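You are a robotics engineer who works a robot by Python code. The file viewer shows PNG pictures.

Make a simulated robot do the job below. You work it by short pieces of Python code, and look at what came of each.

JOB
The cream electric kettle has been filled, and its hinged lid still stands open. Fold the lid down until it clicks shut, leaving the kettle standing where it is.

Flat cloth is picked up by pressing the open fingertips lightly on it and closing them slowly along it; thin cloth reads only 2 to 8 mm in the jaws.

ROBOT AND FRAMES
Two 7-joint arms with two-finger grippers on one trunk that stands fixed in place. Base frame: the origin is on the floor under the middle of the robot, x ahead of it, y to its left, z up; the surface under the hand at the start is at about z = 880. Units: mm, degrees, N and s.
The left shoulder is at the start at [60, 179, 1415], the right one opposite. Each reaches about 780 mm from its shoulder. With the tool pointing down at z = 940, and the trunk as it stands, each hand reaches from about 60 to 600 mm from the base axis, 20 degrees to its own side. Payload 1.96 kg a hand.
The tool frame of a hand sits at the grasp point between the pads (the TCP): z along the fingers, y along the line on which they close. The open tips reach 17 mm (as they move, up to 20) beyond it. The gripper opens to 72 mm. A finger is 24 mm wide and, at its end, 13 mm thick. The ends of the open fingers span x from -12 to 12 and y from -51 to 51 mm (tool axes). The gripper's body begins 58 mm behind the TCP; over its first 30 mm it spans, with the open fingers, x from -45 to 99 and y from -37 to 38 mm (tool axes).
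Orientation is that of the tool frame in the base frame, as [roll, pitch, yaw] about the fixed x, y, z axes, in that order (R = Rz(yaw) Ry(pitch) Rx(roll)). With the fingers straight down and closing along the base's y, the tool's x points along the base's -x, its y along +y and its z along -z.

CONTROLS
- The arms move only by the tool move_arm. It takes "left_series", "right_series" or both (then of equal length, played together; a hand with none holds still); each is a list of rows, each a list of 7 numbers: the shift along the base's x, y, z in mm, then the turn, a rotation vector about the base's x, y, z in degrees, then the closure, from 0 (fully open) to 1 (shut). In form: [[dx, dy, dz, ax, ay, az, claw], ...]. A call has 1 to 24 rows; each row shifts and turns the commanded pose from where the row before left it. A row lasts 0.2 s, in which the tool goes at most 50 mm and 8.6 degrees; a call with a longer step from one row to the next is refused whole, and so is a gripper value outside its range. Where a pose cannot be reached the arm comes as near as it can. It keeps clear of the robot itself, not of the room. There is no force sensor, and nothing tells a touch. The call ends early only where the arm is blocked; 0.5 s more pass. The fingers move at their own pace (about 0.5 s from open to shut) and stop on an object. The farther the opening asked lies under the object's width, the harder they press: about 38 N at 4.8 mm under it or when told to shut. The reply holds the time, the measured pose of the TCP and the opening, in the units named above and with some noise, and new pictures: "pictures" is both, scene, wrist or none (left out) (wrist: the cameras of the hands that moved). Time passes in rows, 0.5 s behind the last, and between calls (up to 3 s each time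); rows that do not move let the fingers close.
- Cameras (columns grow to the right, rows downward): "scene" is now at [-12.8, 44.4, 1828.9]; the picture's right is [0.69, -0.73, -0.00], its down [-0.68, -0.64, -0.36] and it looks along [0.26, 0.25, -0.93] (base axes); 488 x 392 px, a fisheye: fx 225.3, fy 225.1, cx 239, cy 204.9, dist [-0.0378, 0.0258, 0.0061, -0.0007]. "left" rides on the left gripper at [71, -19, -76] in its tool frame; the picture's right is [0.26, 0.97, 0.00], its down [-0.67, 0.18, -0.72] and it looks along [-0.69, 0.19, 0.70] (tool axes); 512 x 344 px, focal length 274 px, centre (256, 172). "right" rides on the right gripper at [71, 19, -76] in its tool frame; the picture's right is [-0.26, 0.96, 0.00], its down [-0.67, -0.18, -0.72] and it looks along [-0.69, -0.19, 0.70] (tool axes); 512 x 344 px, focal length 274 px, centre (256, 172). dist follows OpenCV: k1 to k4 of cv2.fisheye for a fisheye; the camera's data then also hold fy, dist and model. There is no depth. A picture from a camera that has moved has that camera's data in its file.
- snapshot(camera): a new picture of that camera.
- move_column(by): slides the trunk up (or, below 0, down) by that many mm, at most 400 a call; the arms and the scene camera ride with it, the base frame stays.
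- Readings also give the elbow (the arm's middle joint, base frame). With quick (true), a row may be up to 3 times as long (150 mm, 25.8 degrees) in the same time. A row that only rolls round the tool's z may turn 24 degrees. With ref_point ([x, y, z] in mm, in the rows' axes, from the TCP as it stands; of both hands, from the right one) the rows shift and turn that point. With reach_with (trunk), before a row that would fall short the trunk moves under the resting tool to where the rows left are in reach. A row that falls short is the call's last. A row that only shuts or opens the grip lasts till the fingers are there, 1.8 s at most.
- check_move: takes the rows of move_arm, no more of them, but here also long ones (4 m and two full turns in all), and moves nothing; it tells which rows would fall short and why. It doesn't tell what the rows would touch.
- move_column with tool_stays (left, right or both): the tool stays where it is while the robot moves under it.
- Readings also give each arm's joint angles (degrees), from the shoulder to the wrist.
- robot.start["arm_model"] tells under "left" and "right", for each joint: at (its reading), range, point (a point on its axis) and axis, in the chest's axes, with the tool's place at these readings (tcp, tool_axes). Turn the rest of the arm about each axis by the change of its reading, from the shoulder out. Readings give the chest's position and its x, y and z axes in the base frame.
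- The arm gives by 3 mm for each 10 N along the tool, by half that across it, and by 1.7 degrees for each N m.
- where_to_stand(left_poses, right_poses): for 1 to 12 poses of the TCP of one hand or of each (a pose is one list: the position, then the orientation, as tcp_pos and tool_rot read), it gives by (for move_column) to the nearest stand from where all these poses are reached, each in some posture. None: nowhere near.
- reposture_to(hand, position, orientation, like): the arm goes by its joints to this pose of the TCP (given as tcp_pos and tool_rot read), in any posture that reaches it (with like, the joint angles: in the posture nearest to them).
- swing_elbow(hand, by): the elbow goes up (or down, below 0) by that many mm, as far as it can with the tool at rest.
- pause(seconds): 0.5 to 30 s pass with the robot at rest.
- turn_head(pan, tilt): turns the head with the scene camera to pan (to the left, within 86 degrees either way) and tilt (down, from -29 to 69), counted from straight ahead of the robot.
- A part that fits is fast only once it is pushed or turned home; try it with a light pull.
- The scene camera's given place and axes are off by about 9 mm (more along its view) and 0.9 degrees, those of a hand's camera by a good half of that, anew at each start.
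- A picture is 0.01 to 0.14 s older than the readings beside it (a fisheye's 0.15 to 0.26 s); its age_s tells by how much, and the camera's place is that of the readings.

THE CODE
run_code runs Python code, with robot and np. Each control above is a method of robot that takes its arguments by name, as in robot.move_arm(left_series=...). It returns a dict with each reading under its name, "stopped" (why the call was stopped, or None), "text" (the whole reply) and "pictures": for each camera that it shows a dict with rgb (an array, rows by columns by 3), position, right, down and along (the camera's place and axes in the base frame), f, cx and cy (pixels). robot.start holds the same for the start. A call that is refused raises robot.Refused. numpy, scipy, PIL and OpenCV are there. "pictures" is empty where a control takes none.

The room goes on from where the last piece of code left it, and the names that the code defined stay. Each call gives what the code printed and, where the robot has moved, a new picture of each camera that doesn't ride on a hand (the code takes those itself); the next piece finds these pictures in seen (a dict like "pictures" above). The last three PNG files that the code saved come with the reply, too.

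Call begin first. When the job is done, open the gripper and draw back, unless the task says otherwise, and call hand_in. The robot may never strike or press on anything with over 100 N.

Request:
begin()

```text
The code runs in /workdir/runs/start0.
clock: 0.0
left_tcp_pos: [374.7, 412.9, 1490.1]
left_tool_rot: [-179.9, -0.1, -180.0]
left_finger_gap: 72.0
left_joint angles: [90.4, 65.5, 115.0, 87.2, 115.5, -113.8, -172.3]
left_elbow: [89.0, 418.0, 1542.5]
right_tcp_pos: [485.5, 74.5, 1342.3]
right_tool_rot: [-180.0, 0.0, -180.0]
right_finger_gap: 72.0
right_joint angles: [3.9, 49.8, 58.4, 75.0, 138.2, -77.2, -126.4]
right_elbow: [277.3, -165.1, 1575.1]
trunk travel left (down, up): [-960.0, 30.0]
chest position: [2.5, 2.4, 1414.3]
chest axes: [[1.0, 0.0, -0.0018], [0.0, 1.0, -0.0015], [0.0018, 0.0015, 1.0]]
head pan, tilt: [43.4, 68.8]
at 0 s; pictures: scene
```

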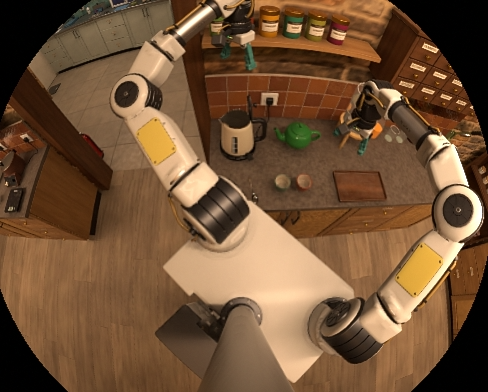

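```python
from PIL import Image
import cv2
print(robot.start.keys())
print(robot.start['arm_model'])
def save(p,name,s=2):
    im=Image.fromarray(p['rgb']); im=im.resize((im.width*s,im.height*s),Image.LANCZOS); im.save(name)
P={}
for c in ['scene','left','right']:
    r=robot.snapshot(camera=c)
    p=r['pictures'][c]; P[c]=p
    print(c,{k:v for k,v in p.items() if k!='rgb'})
    save(p,c+'.png',3 if c=='scene' else 2)
```

```text
dict_keys(['stopped', 'text', 'clock', 'left_tcp_pos', 'left_tool_rot', 'left_finger_gap', 'left_joint angles', 'left_elbow', 'right_tcp_pos', 'right_tool_rot', 'right_finger_gap', 'right_joint angles', 'right_elbow', 'trunk travel left (down, up)', 'chest position', 'chest axes', 'head pan, tilt', 'pictures', 'arm_model'])
{'left': {'at': [90.44, 65.53, 114.96, 87.2, 115.53, -113.79, -172.26], 'range': [[-129.0, 129.0], [-18.0, 155.0], [-147.0, 147.0], [2.0, 147.0], [-164.0, 164.0], [-115.0, 55.0], [-172.0, 172.0]], 'point': [[57.7, 176.5, -99.2], [57.5, 176.4, 0.8], [56.9, 250.0, 34.4], [86.8, 416.0, 126.3], [175.7, 435.3, 180.6], [368.5, 409.0, 266.9], [368.7, 409.1, 196.9]], 'axis': [[-0.0018, -0.0015, 1.0], [-1.0, -0.0077, -0.0018], [0.0077, -0.9095, -0.4156], [0.4206, 0.38, -0.8238], [-0.9057, 0.1238, -0.4053], [-0.1344, -0.9909, -0.0025], [-0.0025, -0.0022, 1.0]], 'slides': [False, False, False, False, False, False, False], 'tcp': [369.0, 409.4, 78.9], 'tool_axes': [[-1.0, -0.0003, -0.0025], [-0.0003, 1.0, 0.0022], [0.0025, 0.0022, -1.0]]}, 'right': {'at': [3.9, 49.77, 58.37, 75.0, 138.18, -77.23, -126.4], 'range': [[-129.0, 129.0], [-18.0, 155.0], [-147.0, 147.0], [2.0, 147.0], [-164.0, 164.0], [-115.0, 55.0], [-172.0, 172.0]], 'point': [[57.7, -180.6, -99.8], [57.5, -180.7, 0.2], [119.1, -185.0, 52.6], [276.5, -166.4, 161.1], [356.5,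 -97.0, 164.5], [479.9, 70.2, 118.2], [480.1, 70.4, 48.2]], 'axis': [[0.0018, 0.0015, -1.0], [0.068, 0.9977, 0.0017], [0.7606, -0.053, 0.6471], [-0.514, 0.5596, 0.6501], [0.5799, 0.7852, -0.2174], [0.8045, -0.5939, 0.001], [0.003, 0.0024, -1.0]], 'slides': [False, False, False, False, False, False, False], 'tcp': [480.5, 70.6, -69.8], 'tool_axes': [[-1.0, 0.0007, -0.003], [0.0007, 1.0, 0.0024], [0.003, 0.0024, -1.0]]}}
scene {'position': array([ -12.8,   44.4, 1828.9]), 'right': array([ 6.871e-01, -7.266e-01, -1.000e-04]), 'down': array([-0.6778, -0.641 , -0.3602]), 'along': array([ 0.2616,  0.2475, -0.9329]), 'f': 225.3, 'cx': 239.0, 'cy': 204.9, 'fy': 225.1, 'dist': array([-0.0378,  0.0258,  0.0061, -0.0007]), 'model': 'fisheye', 'age_s': 0.192}
left {'position': array([ 302.1,  394.7, 1567.1]), 'right': array([-2.607e-01,  9.654e-01,  2.000e-04]), 'down': array([0.6759, 0.1824, 0.714 ]), 'along': array([ 0.6893,  0.1863, -0.7001]), 'f': 273.7, 'cx': 256.0, 'cy': 172.0, 'age_s': 0.125}
right {'position': array([ 415.8,   94.4, 1416.9]), 'right': array([ 0.2635,  0.9647, -0.0012]), 'down': array([ 0.6753, -0.1836,  0.7144]), 'along': array([ 0.6889, -0.1891, -0.6997]), 'f': 273.7, 'cx': 256.0, 'cy': 172.0, 'age_s': 0.11}
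at 0 s; pictures: scene.png, left.png, right.png
```

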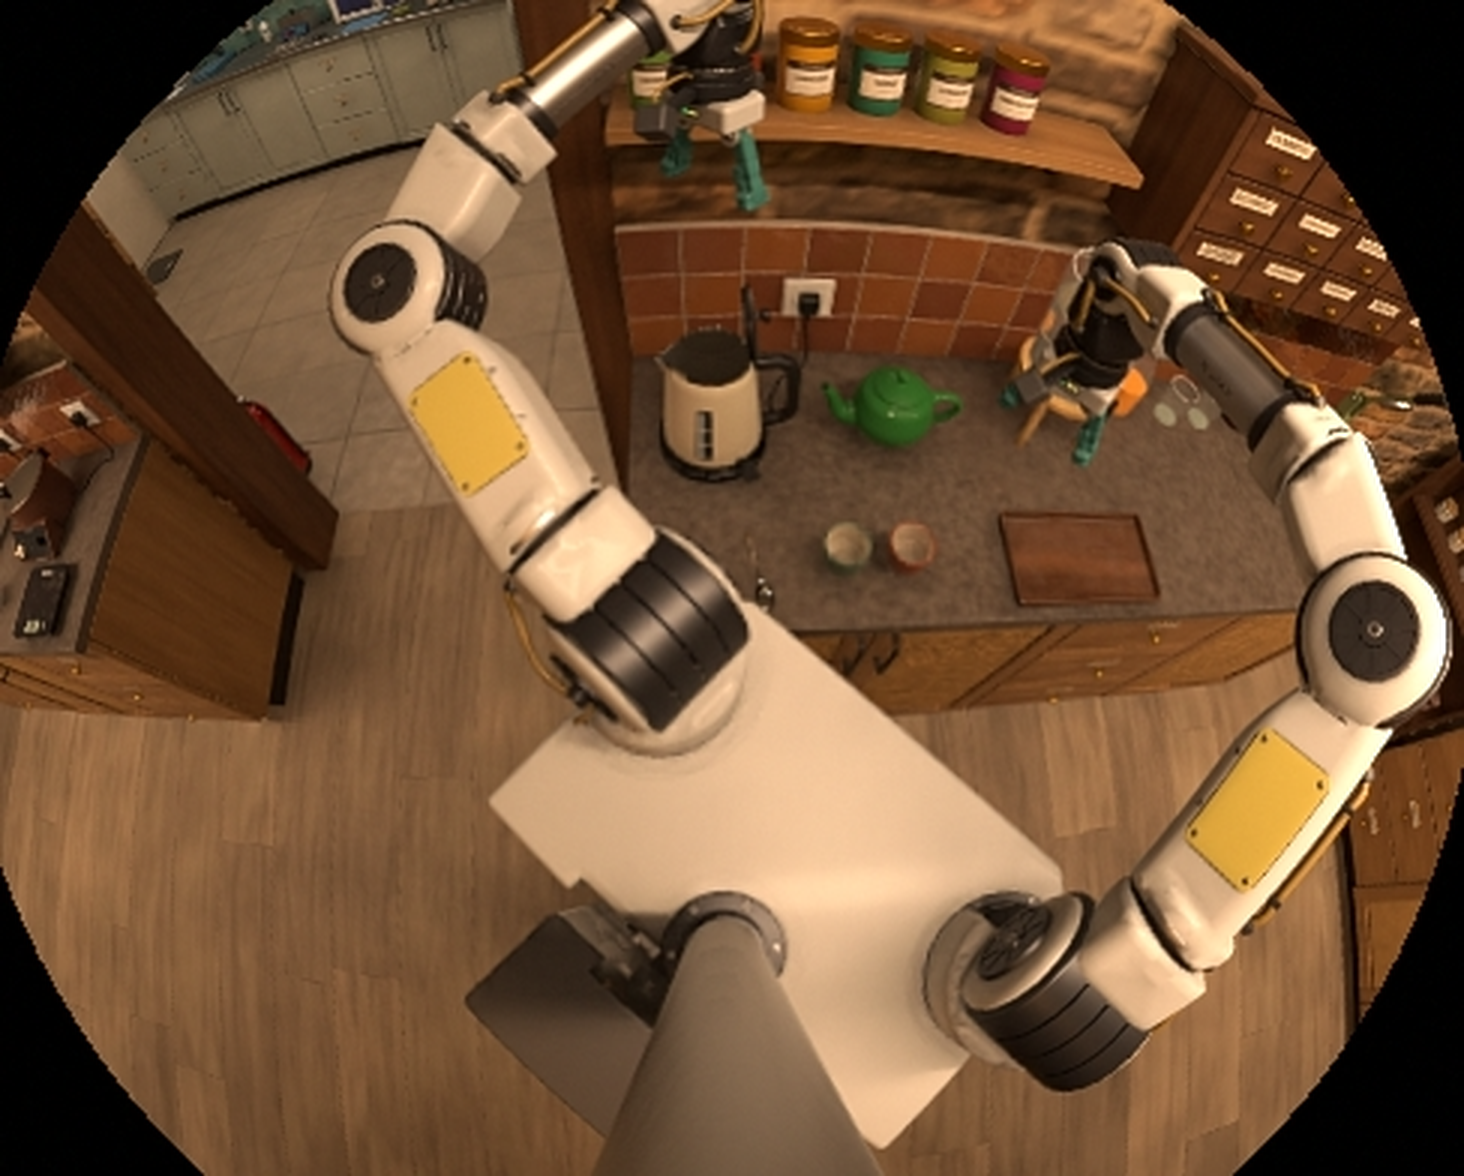

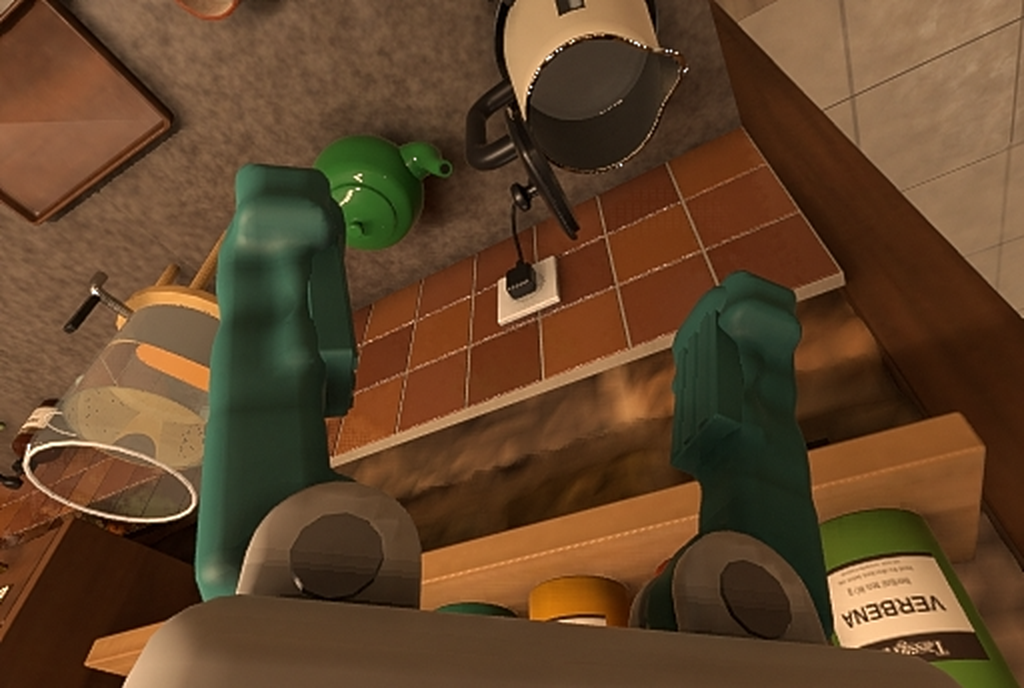

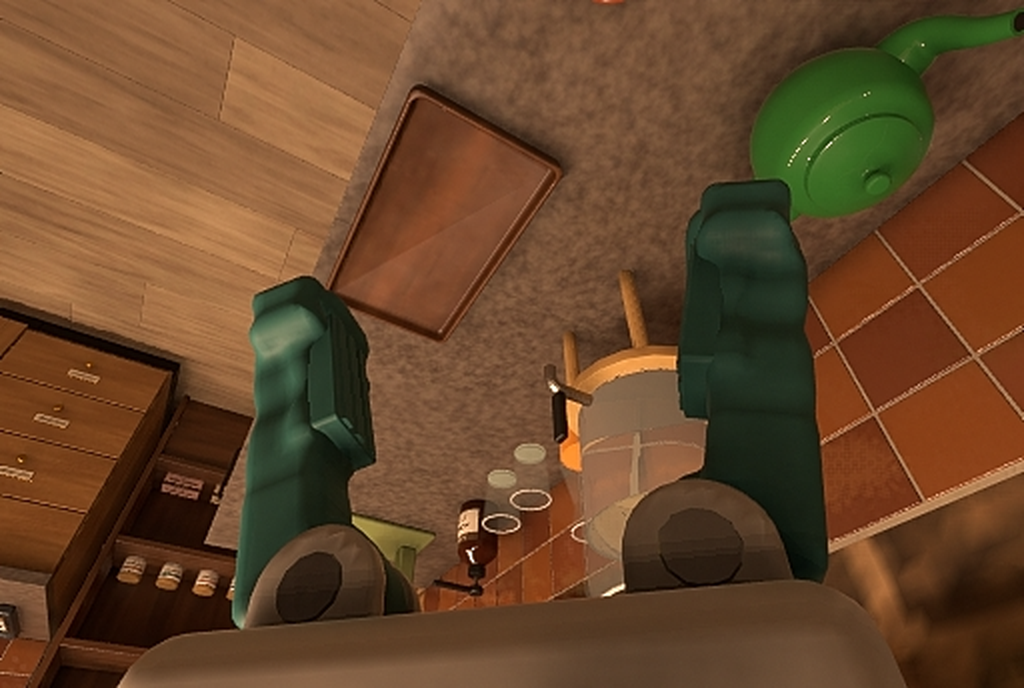

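```python
from scipy.spatial.transform import Rotation as Rot
np.set_printoptions(precision=1,suppress=True)
def ray(p,u,v):
    if p.get('model')=='fisheye':
        K=np.array([[p['f'],0,p['cx']],[0,p['fy'],p['cy']],[0,0,1.]])
        xd=(u-p['cx'])/p['f']; yd=(v-p['cy'])/p['fy']
        rd=np.hypot(xd,yd); th=rd; k=p['dist']
        for i in range(30):
            th=rd/(1+k[0]*th**2+k[1]*th**4+k[2]*th**6+k[3]*th**8)
        d=np.array([np.sin(th)*xd/rd,np.sin(th)*yd/rd,np.cos(th)])
    else:
        d=np.array([(u-p['cx'])/p['f'],(v-p['cy'])/p['f'],1.])
    w=d[0]*np.array(p['right'])+d[1]*np.array(p['down'])+d[2]*np.array(p['along'])
    return np.array(p['position'],float),w/np.linalg.norm(w)
def proj(p,X):
    d=np.array(X,float)-p['position']; c=np.array([d@p['right'],d@p['down'],d@p['along']])
    if p.get('model')=='fisheye':
        r=np.hypot(c[0],c[1]); th=np.arctan2(r,c[2]); k=p['dist']
        rd=th*(1+k[0]*th**2+k[1]*th**4+k[2]*th**6+k[3]*th**8)
        return np.array([p['cx']+p['f']*rd*c[0]/r,p['cy']+p['fy']*rd*c[1]/r])
    return np.array([p['cx']+p['f']*c[0]/c[2],p['cy']+p['f']*c[1]/c[2]])
def onz(p,u,v,z):
    o,d=ray(p,u,v); return o+d*(z-o[2])/d[2]
def tri(rays):
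    A=np.zeros((3,3));b=np.zeros(3)
    for o,d in rays:
        M=np.eye(3)-np.outer(d,d);A+=M;b+=M@o
    X=np.linalg.solve(A,b)
    return X,[round(float(np.linalg.norm(np.cross(X-o,d))),1) for o,d in rays]
from PIL import ImageDraw
def crop(p,box,name,s=8,pts=None,step=10):
    im=Image.fromarray(p['rgb']).crop(box); im=im.resize((im.width*s,im.height*s),Image.BICUBIC)
    d=ImageDraw.Draw(im)
    for u in range((box[0]//step+1)*step,box[2],step):
        x=(u-box[0]+.5)*s; d.line([(x,0),(x,8)],fill='yellow'); d.text((x+2,8),str(u),fill='yellow')
    for v in range((box[1]//step+1)*step,box[3],step):
        y=(v-box[1]+.5)*s; d.line([(0,y),(8,y)],fill='yellow'); d.text((10,y-5),str(v),fill='yellow')
    if pts is not None:
        for X in pts:
            u,v=proj(p,X); x=(u-box[0]+.5)*s;y=(v-box[1]+.5)*s
            d.ellipse([x-2,y-2,x+2,y+2],fill='cyan')
    im.save(name)
crop(P['scene'],(200,80,290,170),'a.png',10)
crop(P['left'],(220,0,360,140),'b.png',7)
```

```text
at 0 s; pictures: a.png, b.png
```

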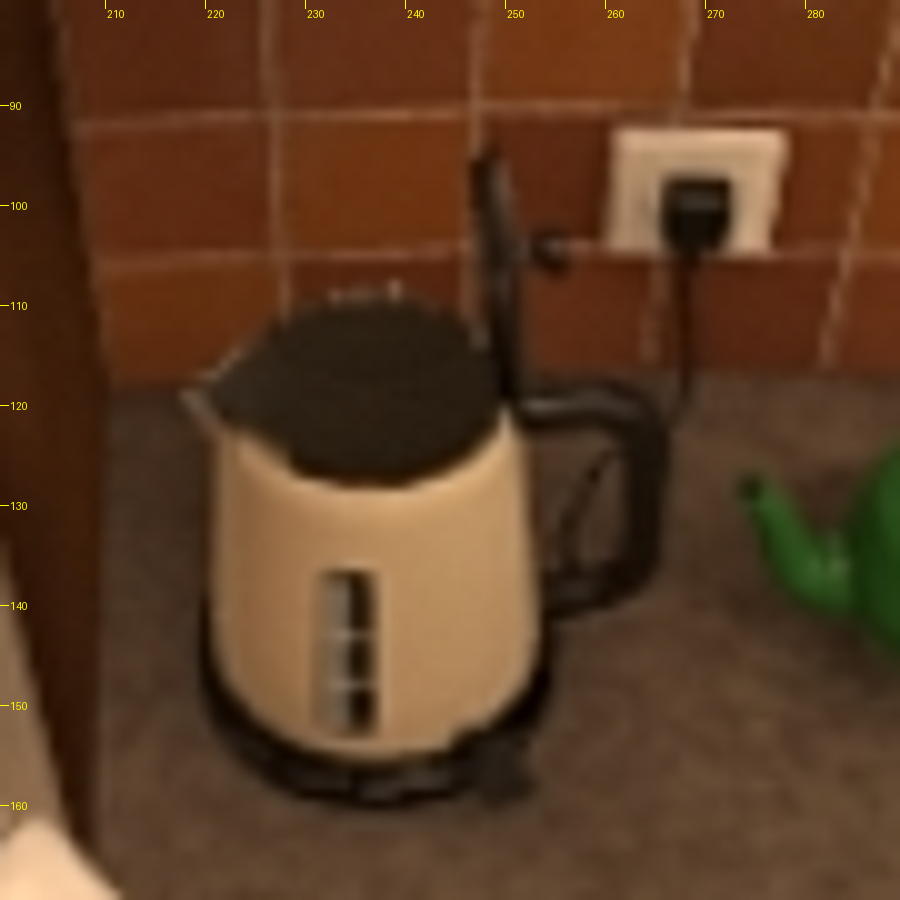

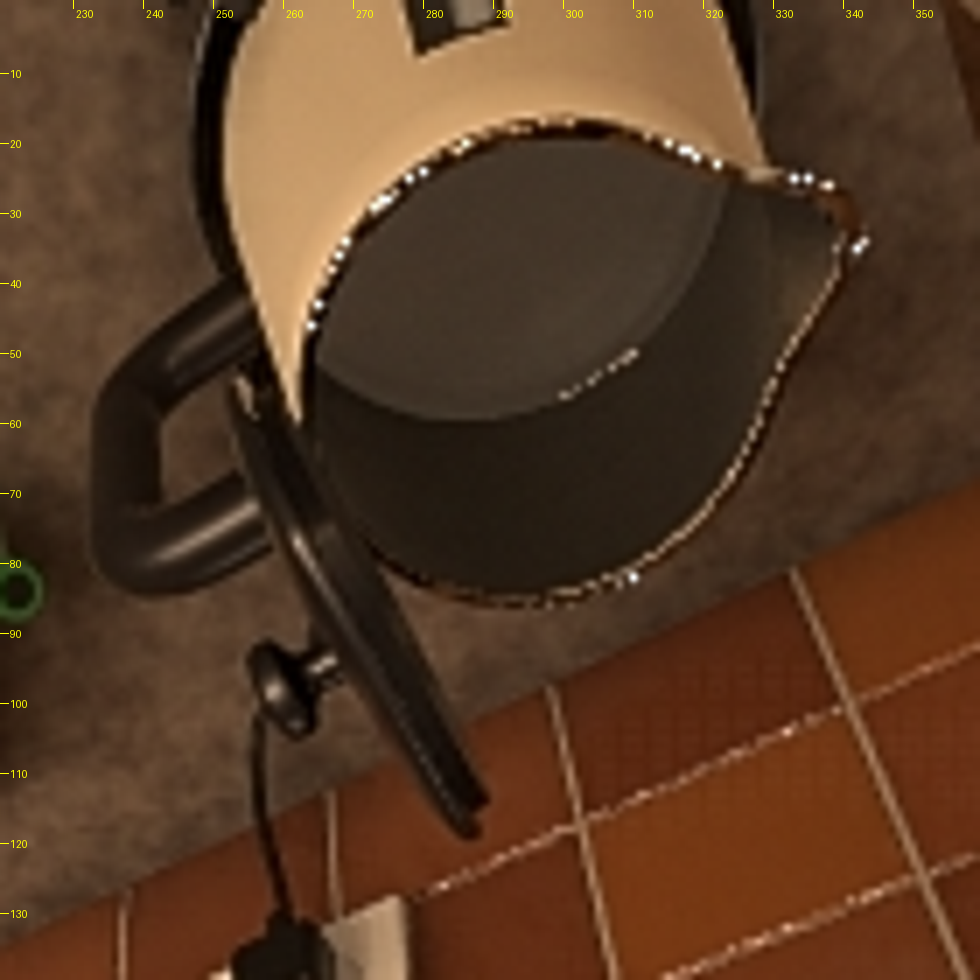

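```python
S,L=P['scene'],P['left']
for n,a,b in [('knob',(254.4,104.6),(259.5,98)),('spout',(218.3,119),(342,31)),('lidtop',(248,94.5),(286.5,117)),('handle corner',(263.5,121),(238,78)),('rim c',(235.5,118.7),(296,51.5)),('plug',(269,101),(260,140)),('tile',(207,77),(421,139))]:
    print(n,tri([ray(S,*a),ray(L,*b)]))
for n,uv in [('corner back left',(210,118)),('back',(280,117)),('front',(300,209)),('front2',(400,203)),('cup',(283,183)),('teapot',(298,140)),('tray',(360,186))]:
    print(n,onz(S,*uv,880))
```

```text
knob (array([ 504.2,  453.3, 1212.1]), [2.0, 2.0])
spout (array([ 408.2,  560. , 1124.6]), [1.9, 1.9])
lidtop (array([ 509.8,  494. , 1237.8]), [2.9, 2.9])
handle corner (array([ 532.6,  421.9, 1114.9]), [3.7, 3.7])
rim c (array([ 451.1,  500.8, 1135.7]), [1.7, 1.7])
plug (array([ 677.1,  503.4, 1088.1]), [3.6, 3.6])
tile (array([ 496.4,  717.8, 1227.9]), [0.9, 0.9])
corner back left [526.8 783.2 880. ]
back [812.9 498.8 880. ]
front [431.7  78.  880. ]
front2 [ 881. -351.  880.]
cup [479.3 220.5 880. ]
teapot [747.7 323.1 880. ]
tray [768.7 -93.5 880. ]
at 0 s; pictures: none, as the robot has not moved
```

```python
for n,a,b in [('shelf R',(380,60),(43,332)),('shelf L',(202.5,47),(479,207))]:
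    print(n,tri([ray(S,*a),ray(L,*b)]))
crop(S,(190,0,400,100),'a.png',6)
rows=[[-20,-20,-30,0,0,0,0]]*4
print(robot.check_move(left_series=rows)['text'])
rows=[[-80,-40,-100,0,0,30,0]]
print(robot.check_move(left_series=rows)['text'])
rows=[[-80,-40,-100,0,0,-30,0]]
print(robot.check_move(left_series=rows)['text'])
```

```text
shelf R (array([ 959.4,  164. , 1429.8]), [7.5, 7.5])
shelf L (array([ 456.6,  668.7, 1410.8]), [9.7, 9.7])
every row is in reach
every row is in reach
left hand would fall short: row 1 (row 1: joint 6, 7 at its end (1 is at the shoulder); short by 116.0 mm and 26.0 degrees; another posture of the arm reaches the last pose; with reach_with the robot looks for a place from which the rows are in reach)
at 0 s; pictures: scene, a.png
```

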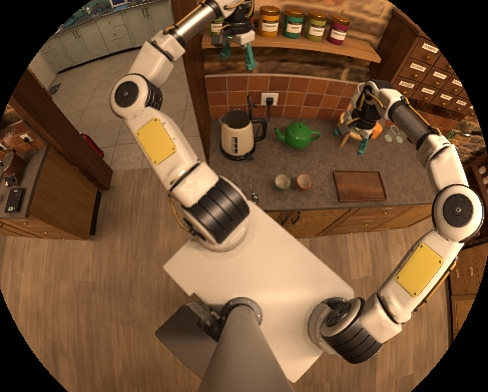

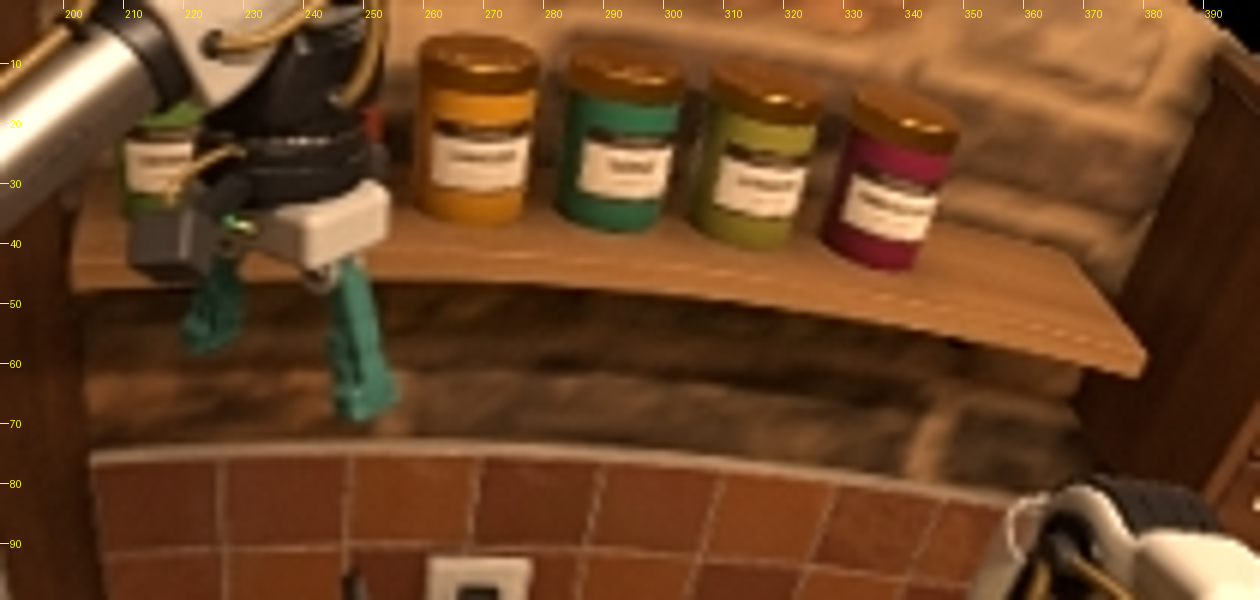

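```python
state={}
def show(r):
    state.update(r)
    print({k:(np.round(v,1).tolist() if k!='stopped' else v) for k,v in r.items() if k in('stopped','clock','left_tcp_pos','left_tool_rot','left_finger_gap','left_joint angles','left_elbow','chest position')})
def RM(rpy): return Rot.from_euler('xyz',rpy,degrees=True)
def rows_to(p0,R0,p1,R1,g,step=30,astep=6):
    dp=np.array(p1,float)-p0; rv=(R1*R0.inv()).as_rotvec(degrees=True)
    n=int(max(1,np.ceil(np.linalg.norm(dp)/step),np.ceil(np.linalg.norm(rv)/astep)))
    return [list(map(float,list(dp/n)+list(rv/n)+[g]))]*n
views=[L]
r=robot.move_arm(left_series=[[-80/6,-40/6,-100/6,0,0,5,0]]*6,pictures='wrist'); show(r)
p=robot.snapshot(camera='left')['pictures']['left']; views.append(p); save(p,'a.png')
```

```text
{'stopped': None, 'clock': 2.5, 'left_tcp_pos': [293.5, 374.1, 1390.9], 'left_tool_rot': [-180.0, 0.1, -150.1], 'left_finger_gap': 72.0, 'left_joint angles': [114.1, 71.5, 114.4, 122.6, 118.8, -99.1, -135.3], 'left_elbow': [-14.5, 421.5, 1515.5], 'chest position': [2.2, 1.1, 1414.7]}
at 2 s; pictures: scene, a.png
```

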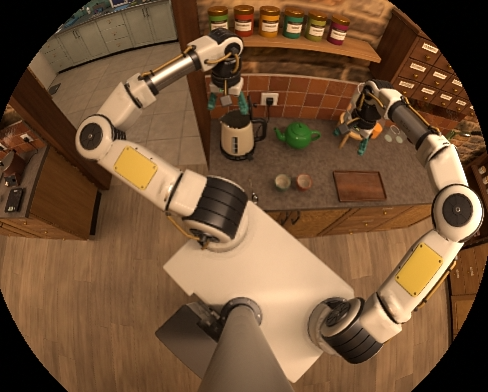

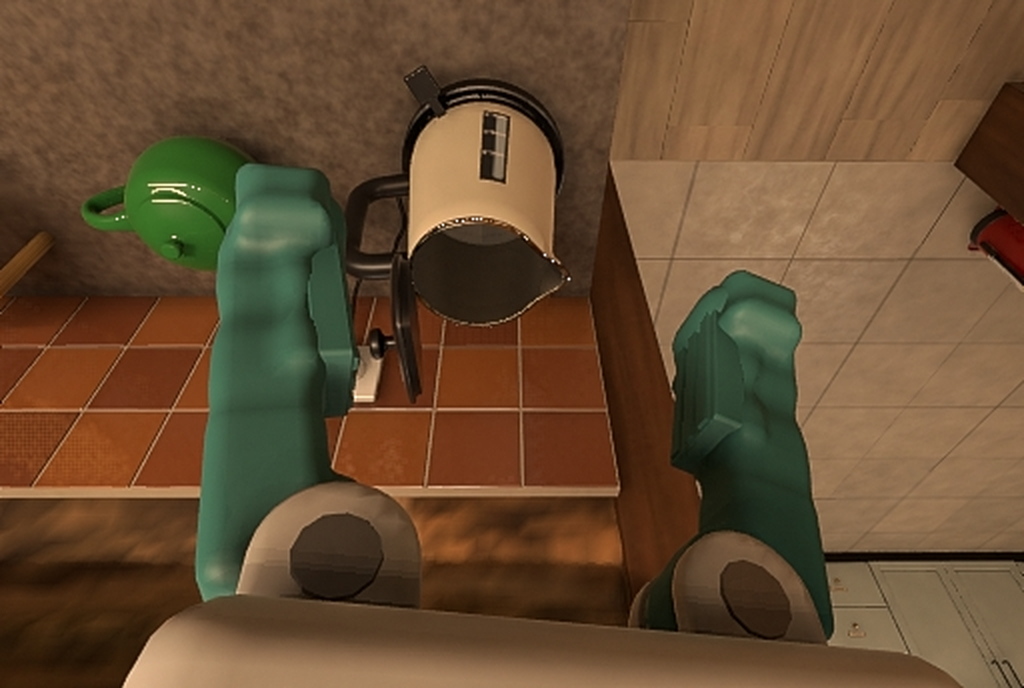

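```python
def go(p1,R1=None,g=0,step=30,astep=6,check=True):
    p0=np.array(cmd['p']);R0=cmd['R']
    if R1 is None: R1=R0
    rows=rows_to(p0,R0,p1,R1,g,step,astep)
    if check:
        t=robot.check_move(left_series=rows)['text']
        if 'every row is in reach' not in t: print('NOT MOVED',t); return None
    r=robot.move_arm(left_series=rows); show(r)
    cmd['p']=np.array(p1,float);cmd['R']=R1
    return r
cmd={'p':np.array([294.7,372.9,1390.1]),'R':RM([180,0,-150])}
def snap(c='left'):
    return robot.snapshot(camera=c)['pictures'][c]
go([410,280,1330],RM([180,0,-135]))
p=snap(); views.append(p); save(p,'a.png')
go([270,460,1300],RM([180,0,-150]))
p=snap(); views.append(p); save(p,'b.png')
```

```text
{'stopped': None, 'clock': 4.1, 'left_tcp_pos': [407.9, 279.0, 1335.3], 'left_tool_rot': [-180.0, 0.0, -134.8], 'left_finger_gap': 72.0, 'left_joint angles': [83.4, 64.0, 96.2, 114.5, 116.0, -84.7, -103.6], 'left_elbow': [122.0, 416.7, 1535.9], 'chest position': [3.9, 2.2, 1414.2]}
{'stopped': None, 'clock': 6.5, 'left_tcp_pos': [267.6, 460.2, 1300.7], 'left_tool_rot': [179.9, 0.0, -150.0], 'left_finger_gap': 72.0, 'left_joint angles': [121.6, 75.1, 96.9, 119.8, 106.1, -88.4, -151.1], 'left_elbow': [-48.9, 421.1, 1490.1], 'chest position': [2.1, 1.9, 1414.6]}
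at 6 s; pictures: scene, a.png, b.png
```

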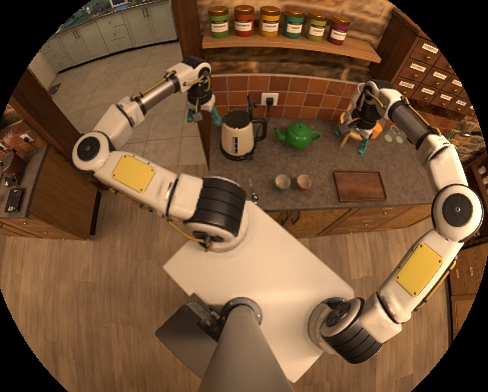

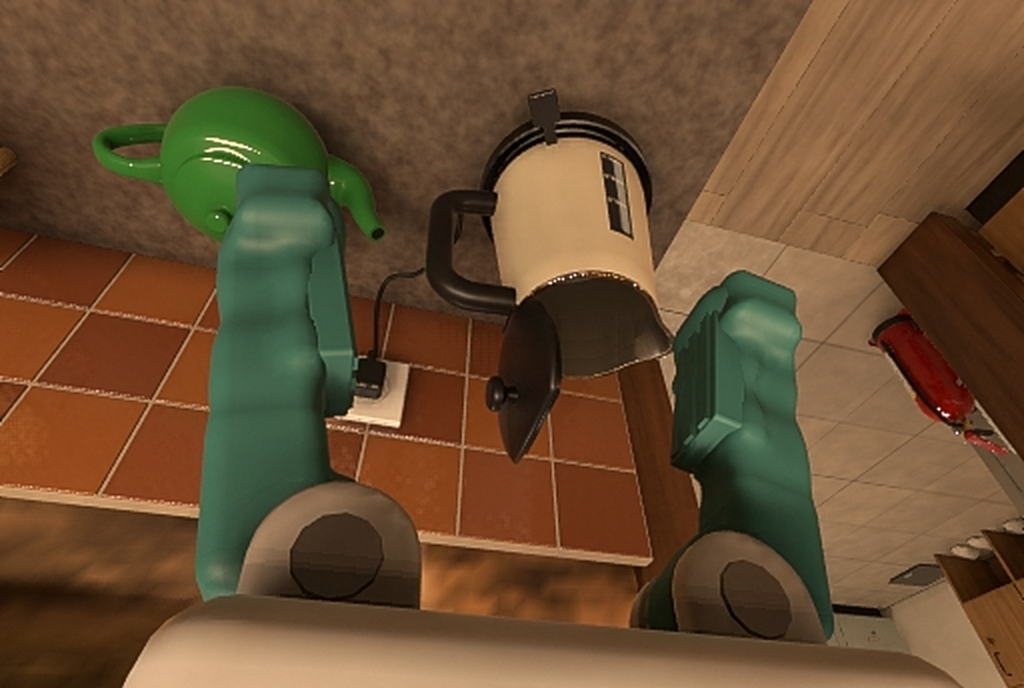

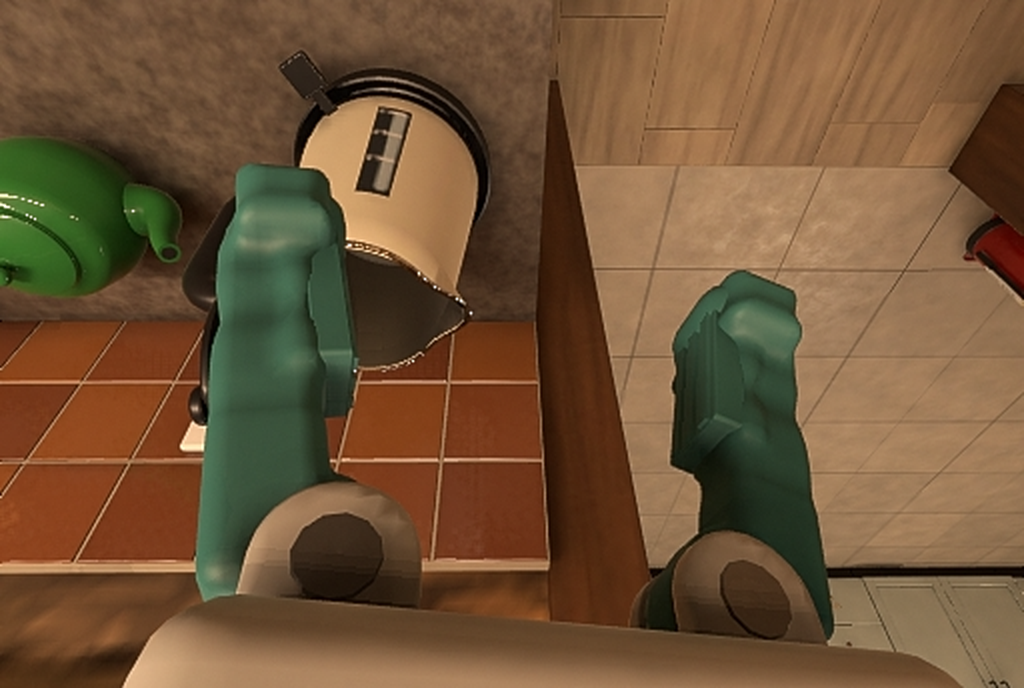

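```python
crop(views[1],(160,25,300,210),'a.png',6)
crop(views[2],(200,35,350,240),'b.png',5)
crop(views[3],(80,15,260,225),'c.png',5)
```

```text
at 6 s; pictures: a.png, b.png, c.png
```

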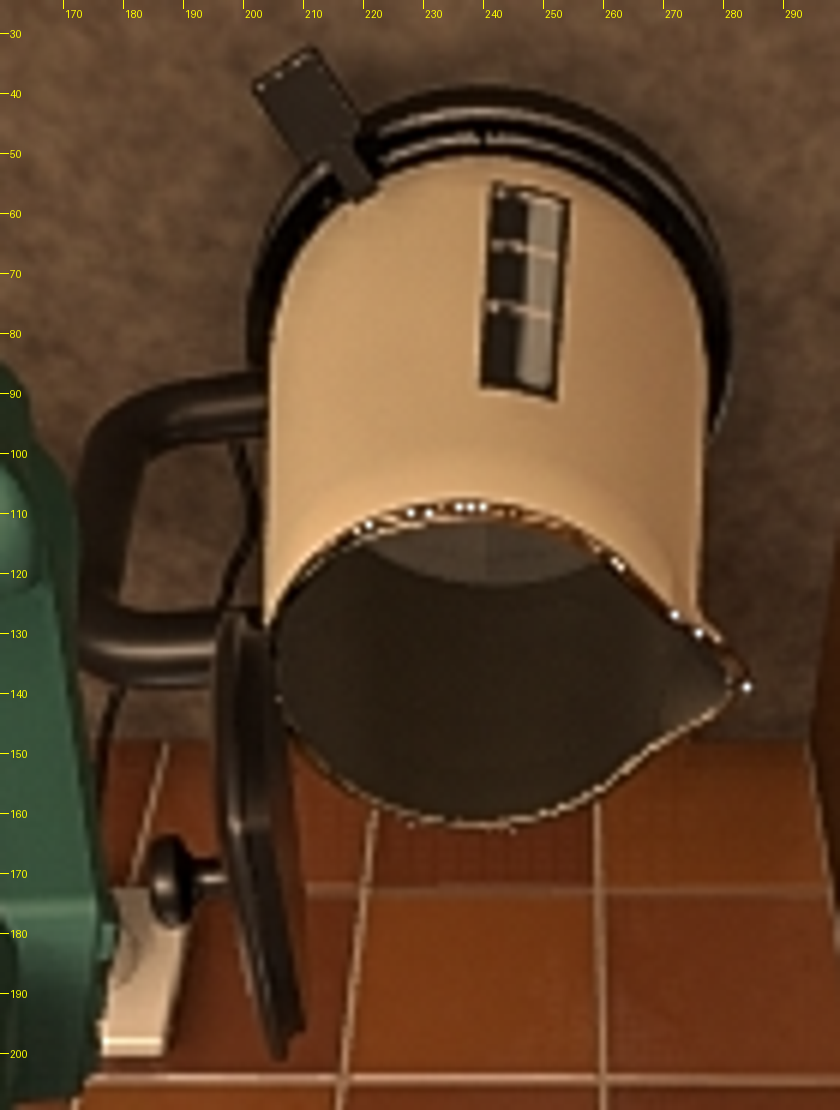

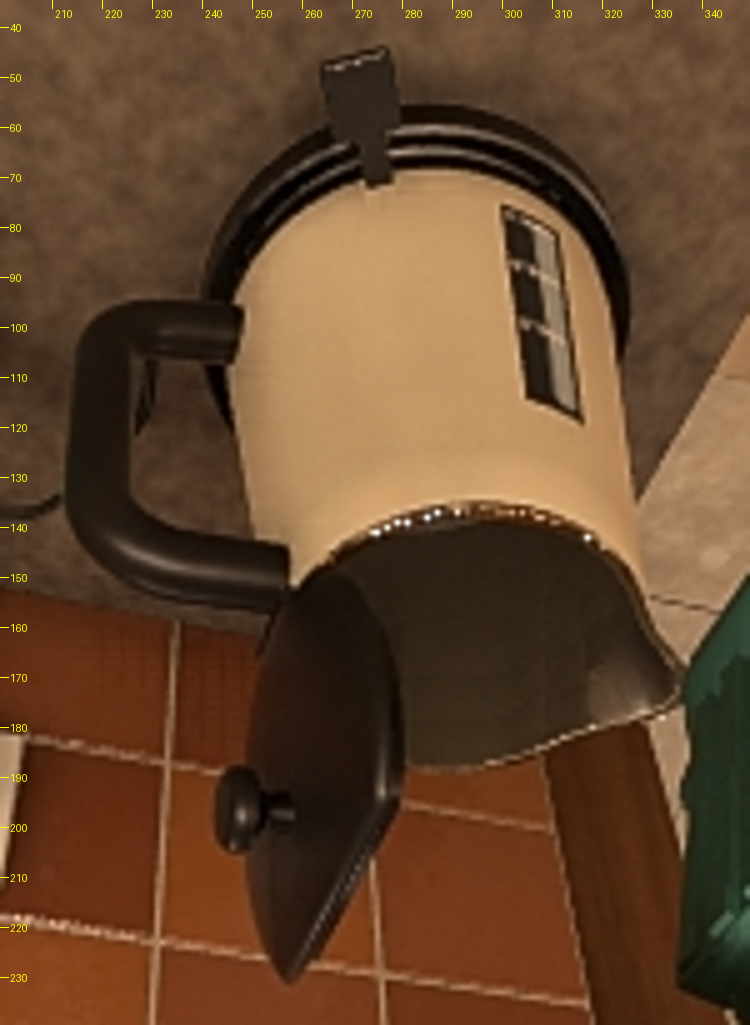

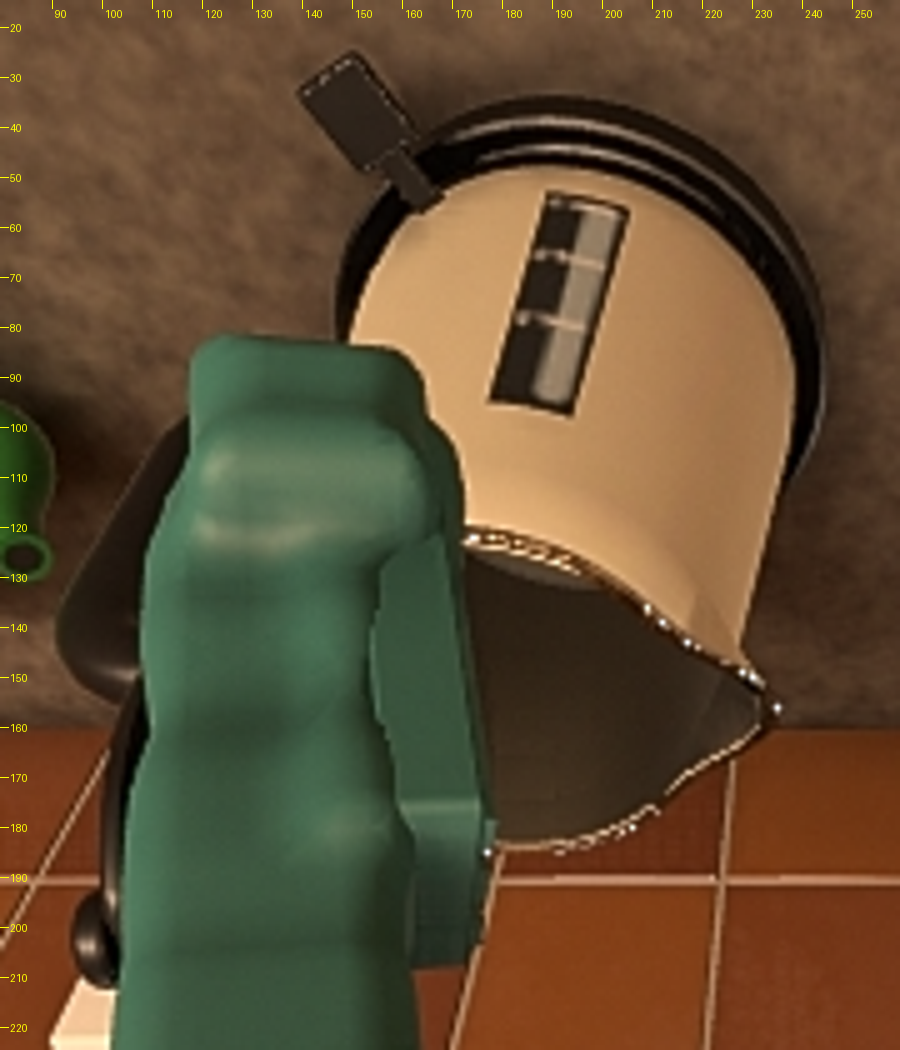

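```python
from scipy.optimize import least_squares
F={'knob':{0:(259.5,98),1:(188,171.5),2:(247,196.5),3:(99.5,202.5)},
'spout':{0:(342.5,31),1:(284.5,138.5),3:(235.5,156.5)},
'g1':{0:(278.5,7.5),1:(239.5,89),2:(305,114.5),3:(177.5,95)},
'g2':{1:(252.3,91.3),2:(316.3,119.5),3:(194.3,97.7)},
'g3':{1:(241.5,54.7),2:(299.7,75.3),3:(189,52.7)},
'swa':{1:(201.5,38.5),2:(263.5,47),3:(139,33)},
'swb':{1:(211.5,32),2:(277,43.5),3:(150.5,24.5)},
'tsp':{0:(222,84),2:(188.7,116.7),3:(84.5,126)},
'tile':{0:(422,139),1:(309,246),2:(326,281),3:(275,283)},
'lidtop':{0:(286.5,119),1:(206,201),2:(257.5,231)},
'backcorner':{0:(371,63),1:(294,148),3:(267,160)}}
for n,o in F.items(): print(n,tri([ray(views[i],*uv) for i,uv in o.items()]))
def corr(p,x):
    q=dict(p); M=np.array([p['right'],p['down'],p['along']]).T
    M2=M@Rot.from_rotvec(x[:3],degrees=True).as_matrix()
    q['right'],q['down'],q['along']=M2.T; q['position']=p['position']+M@x[3:6]; return q
names=list(F)
X0=np.concatenate([tri([ray(views[i],*uv) for i,uv in F[n].items()])[0] for n in names])
def res(x):
    V=[corr(p,x[:6]) for p in views]; out=list(x[:3]/0.4)+list(x[3:6]/3)
    for k,n in enumerate(names):
        for i,uv in F[n].items(): out+=list((proj(V[i],x[6+3*k:9+3*k])-uv)/0.8)
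    return np.array(out)
s=least_squares(res,np.r_[np.zeros(6),X0],loss='soft_l1')
cx=s.x[:6]; print(np.round(cx,2).tolist(), np.sqrt(np.mean(s.fun**2)))
PT={n:s.x[6+3*k:9+3*k] for k,n in enumerate(names)}
for n in names: print(n,PT[n])
```

```text
knob (array([ 523. ,  459.1, 1178.1]), [1.7, 0.5, 1.4, 1.6])
spout (array([ 416.5,  569.6, 1095.7]), [0.5, 1.1, 0.8])
g1 (array([ 425. ,  467.8, 1044.6]), [2.0, 0.5, 1.3, 1.6])
g2 (array([ 414.5,  487.8, 1041.3]), [1.0, 0.1, 0.9])
g3 (array([417.9, 459.7, 934. ]), [1.5, 0.7, 0.8])
swa (array([453.9, 387.9, 920.4]), [1.3, 0.2, 1.3])
swb (array([430.9, 394.3, 919.8]), [1.0, 0.1, 0.9])
tsp (array([ 611.2,  399.4, 1001.8]), [2.1, 1.6, 1.0])
tile (array([ 521. ,  759.4, 1185. ]), [0.3, 1.1, 1.4, 2.2])
lidtop (array([ 535.2,  507.5, 1200.1]), [1.3, 0.6, 0.7])
backcorner (array([516. , 749.2, 892. ]), [1.8, 1.6, 1.0])
[-0.54, 0.1, 0.32, -0.33, -0.14, -0.08] 0.39266782702632835
knob [ 524.7  460.5 1180.3]
spout [ 420.8  574.3 1094.6]
g1 [ 427.   471.3 1046.5]
g2 [ 415.3  490.5 1044.9]
g3 [418.7 463.5 938.2]
swa [454.5 392.1 923.7]
swb [431.5 398.5 923.2]
tsp [ 613.9  402.6 1002.7]
tile [ 523.1  760.4 1190.5]
lidtop [ 537.   509.2 1203.1]
backcorner [523.  757.9 890.1]
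at 6 s; pictures: none, as the robot has not moved
```

```python
V=[corr(p,cx) for p in views]
rim={0:[(263.5,50),(265,43),(269,34),(274,28.5),(280,24),(290,18.5),(300,17.5),(280,83),(290,85.3),(300,85.5),(310,82),(320,74)],
1:[(206,126),(212,118),(221,112),(230,110),(238,109),(250,111),(210,149),(220,157.5),(230,161),(240,162),(250,161)],
2:[(266,146),(275,141),(285,138),(295,136.5),(305,137),(317,142),(282,188.5),(290,188.5),(300,187)],
3:[(174,122),(185,123.5),(195,127.5),(180,184),(190,184.5),(200,182)]}
def rr(x): return [np.linalg.norm(onz(V[i],*uv,x[2])[:2]-x[:2])-x[3] for i in rim for uv in rim[i]]
s=least_squares(rr,[470,510,1095,60]); print(s.x,np.std(s.fun))
C=s.x[:3].copy(); RR=s.x[3]
for n in ['spout','knob','lidtop']:
    d=PT[n]-C; print(n,d,np.linalg.norm(d[:2]),np.degrees(np.arctan2(d[1],d[0])))
# lid outline in view 2
lid2=[(264,148.5),(272,153),(278,166),(280.5,180),(279.5,195),(270,213),(257.5,231),(251.5,221),(248.5,205),(248.5,180),(252,165),(257,153)]
print(tri([ray(V[0],237.5,77.5),ray(V[1],176.5,132),ray(V[2],222,142),ray(V[3],99,143)]))
```

```text
[ 474.9  515.5 1097.1   58.5] 0.7744558860333987
spout [-54.1  58.8  -2.5] 79.94340807836934 132.6033813971056
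knob [ 49.7 -55.   83.2] 74.14457585160669 -47.87112296414526
lidtop [ 62.   -6.2 106. ] 62.33293406756059 -5.74312001046701
(array([ 552. ,  430.9, 1079.1]), [3.5, 5.6, 2.5, 2.7])
at 6 s; pictures: none, as the robot has not moved
```

```python
ang=np.radians(132.4); U=np.array([np.cos(ang),np.sin(ang),0]); N=np.array([np.sin(ang),-np.cos(ang),0]); Z=np.array([0,0,1.])
print(U,N)
def K(u,n,z): return C+u*U+n*N+z*Z
def toK(X): d=np.array(X)-C; return np.array([d@U,d@N,d[2]])
def disc(a,h,th,R,n=48):
    e=np.cos(np.radians(th))*U+np.sin(np.radians(th))*Z
    return [K(a,0,h)+R*(np.cos(t)*e+np.sin(t)*N) for t in np.linspace(0,2*np.pi,n,endpoint=False)]
edge={2:[(264,149),(271,154),(276,166),(278,180),(277,195),(268,213),(257.5,230.5)],
      1:[(198,128),(197,145),(198,162),(202,185),(205.5,200)],
      0:[(253.5,54),(256,65),(262,79),(274,100),(286,118.5)]}
def lr(x):
    out=[]
    for i in edge:
        q=np.array([proj(V[i],X) for X in disc(*x,n=720)])
        for uv in edge[i]: out.append(np.min(np.linalg.norm(q-uv,axis=1)))
    return out
s=least_squares(lr,[-50,65,80,60],diff_step=1e-2); print(s.x,np.round(s.fun,1))
LD=s.x
pts=disc(*LD)+disc(0,0,0,RR)
crop(V[1],(160,25,300,210),'a.png',6,pts)
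crop(V[2],(200,35,350,240),'b.png',5,pts)
crop(V[0],(220,0,360,140),'c.png',7,pts)
print(toK(PT['knob']))
```

```text
[-0.7  0.7  0. ] [0.7 0.7 0. ]
[-54.9  64.2  82.4  56.9] [0.1 1.1 0.3 1.3 1.3 3.7 0.5 0.2 0.9 0.8 1.1 1.3 0.2 0.3 0.6 0.8 1.3]
[-74.1  -0.4  83.2]
at 6 s; pictures: a.png, b.png, c.png
```

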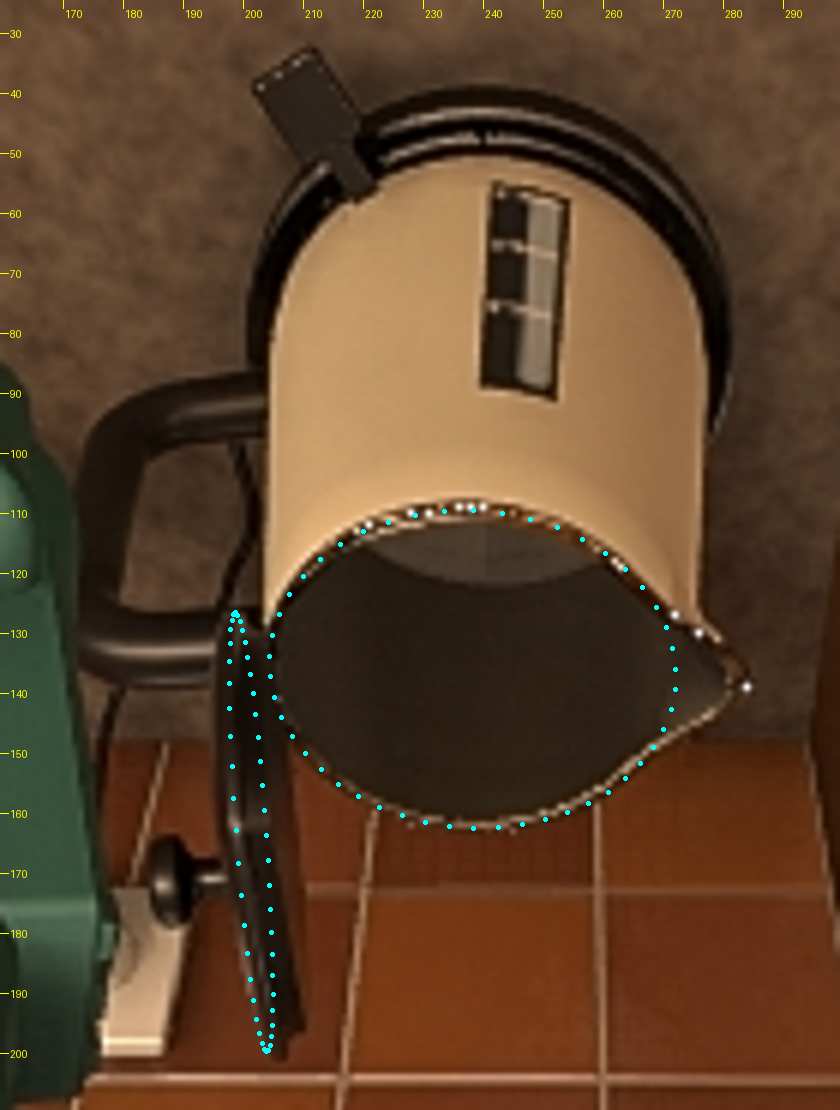

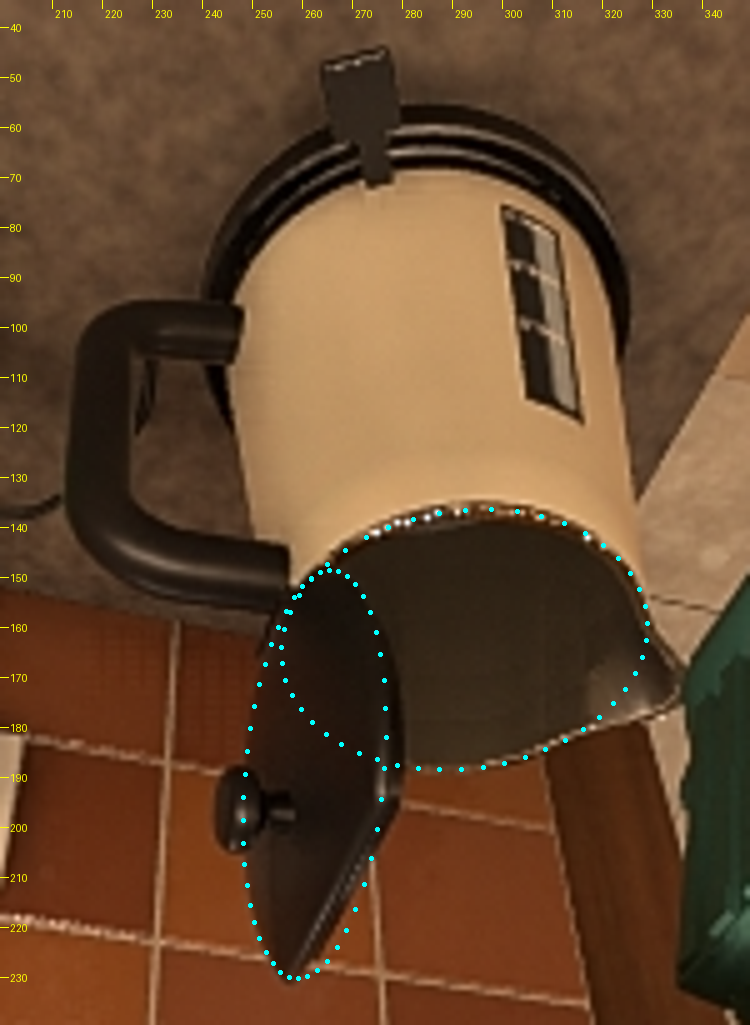

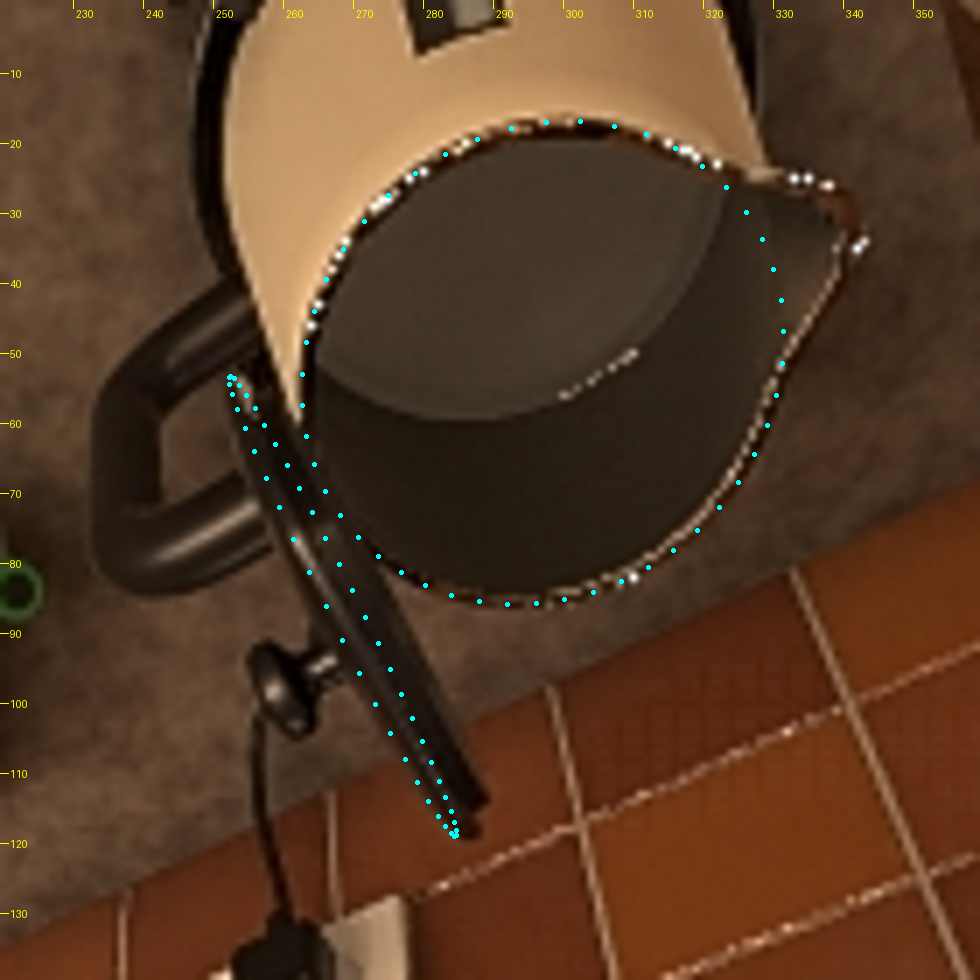

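```python
sp={'knob':(254.4,104.6),'spout':(218,119),'tile':(204.7,75.5),'tsp':(274.5,128.3),'g1':(237,136.7),'g2':(231.5,136.5),'g3':(236.7,153),'swa':(253,158),'swb':(248.5,160)}
def sr(x):
    q=corr(S,x); return np.r_[x[:3]/0.6,x[3:]/7,np.concatenate([(proj(q,PT[n])-uv)/0.7 for n,uv in sp.items()])]
s=least_squares(sr,np.zeros(6)); sx=s.x; print(sx,s.fun)
S2=corr(S,sx)
for n,a,b in [('shelf R',(380.5,59),(43,333)),('shelf L low',(201.5,47.7),(479,206)),('shelf L up',(201.5,42.5),(492,225))]:
    X,e=tri([ray(S2,*a),ray(V[0],*b)]); print(n,X,e,toK(X))
print(toK(PT['tile']),toK(PT['tsp']))
def toolR(tn=0,tu=0,yaw=0):
    # fingers down, closing along U, camera on robot side; tn: tips lean to wall; tu: tips lean to spout
    R0=Rot.from_matrix(np.array([-N,U,-Z]).T)
    return Rot.from_rotvec(-N*tu*-1,degrees=True)*Rot.from_rotvec(-U*tn,degrees=True)*Rot.from_rotvec(Z*yaw,degrees=True)*R0
for a in [(0,0),(15,0),(0,15)]:
    z=toolR(*a).apply([0,0,1]); print(a,toolR(*a).as_euler('xyz',degrees=True),np.round([z@U,z@N,z[2]],2).tolist())
```

```text
[-0.3 -0.   0.4  1.1  0.9  4.4] [-0.6 -0.   0.7  0.2  0.1  0.6  0.4  0.6  0.2 -0.4  0.4  0.4 -0.6 -0.
 -0.7 -0.  -0.1 -0.5  0.1 -0.7 -0.   0.2  0.3  0.6]
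shelf R [ 965.9  159.  1427.6] [1.5, 1.5] [-594.3  122.1  330.5]
shelf L low [ 464.9  680.  1398.8] [2.9, 2.9] [128.3 103.5 301.7]
shelf L up [ 464.4  676.6 1423.5] [3.3, 3.3] [126.1 100.9 326.4]
[148.4 200.8  93.4] [-177.    26.5  -94.4]
(0, 0) [-180.     0.  -137.6] [0.0, 0.0, -1.0]
(15, 0) [-180.    15.  -137.6] [-0.0, 0.26, -0.97]
(0, 15) [ 165.     0.  -137.6] [0.26, 0.0, -0.97]
at 6 s; pictures: none, as the robot has not moved
```

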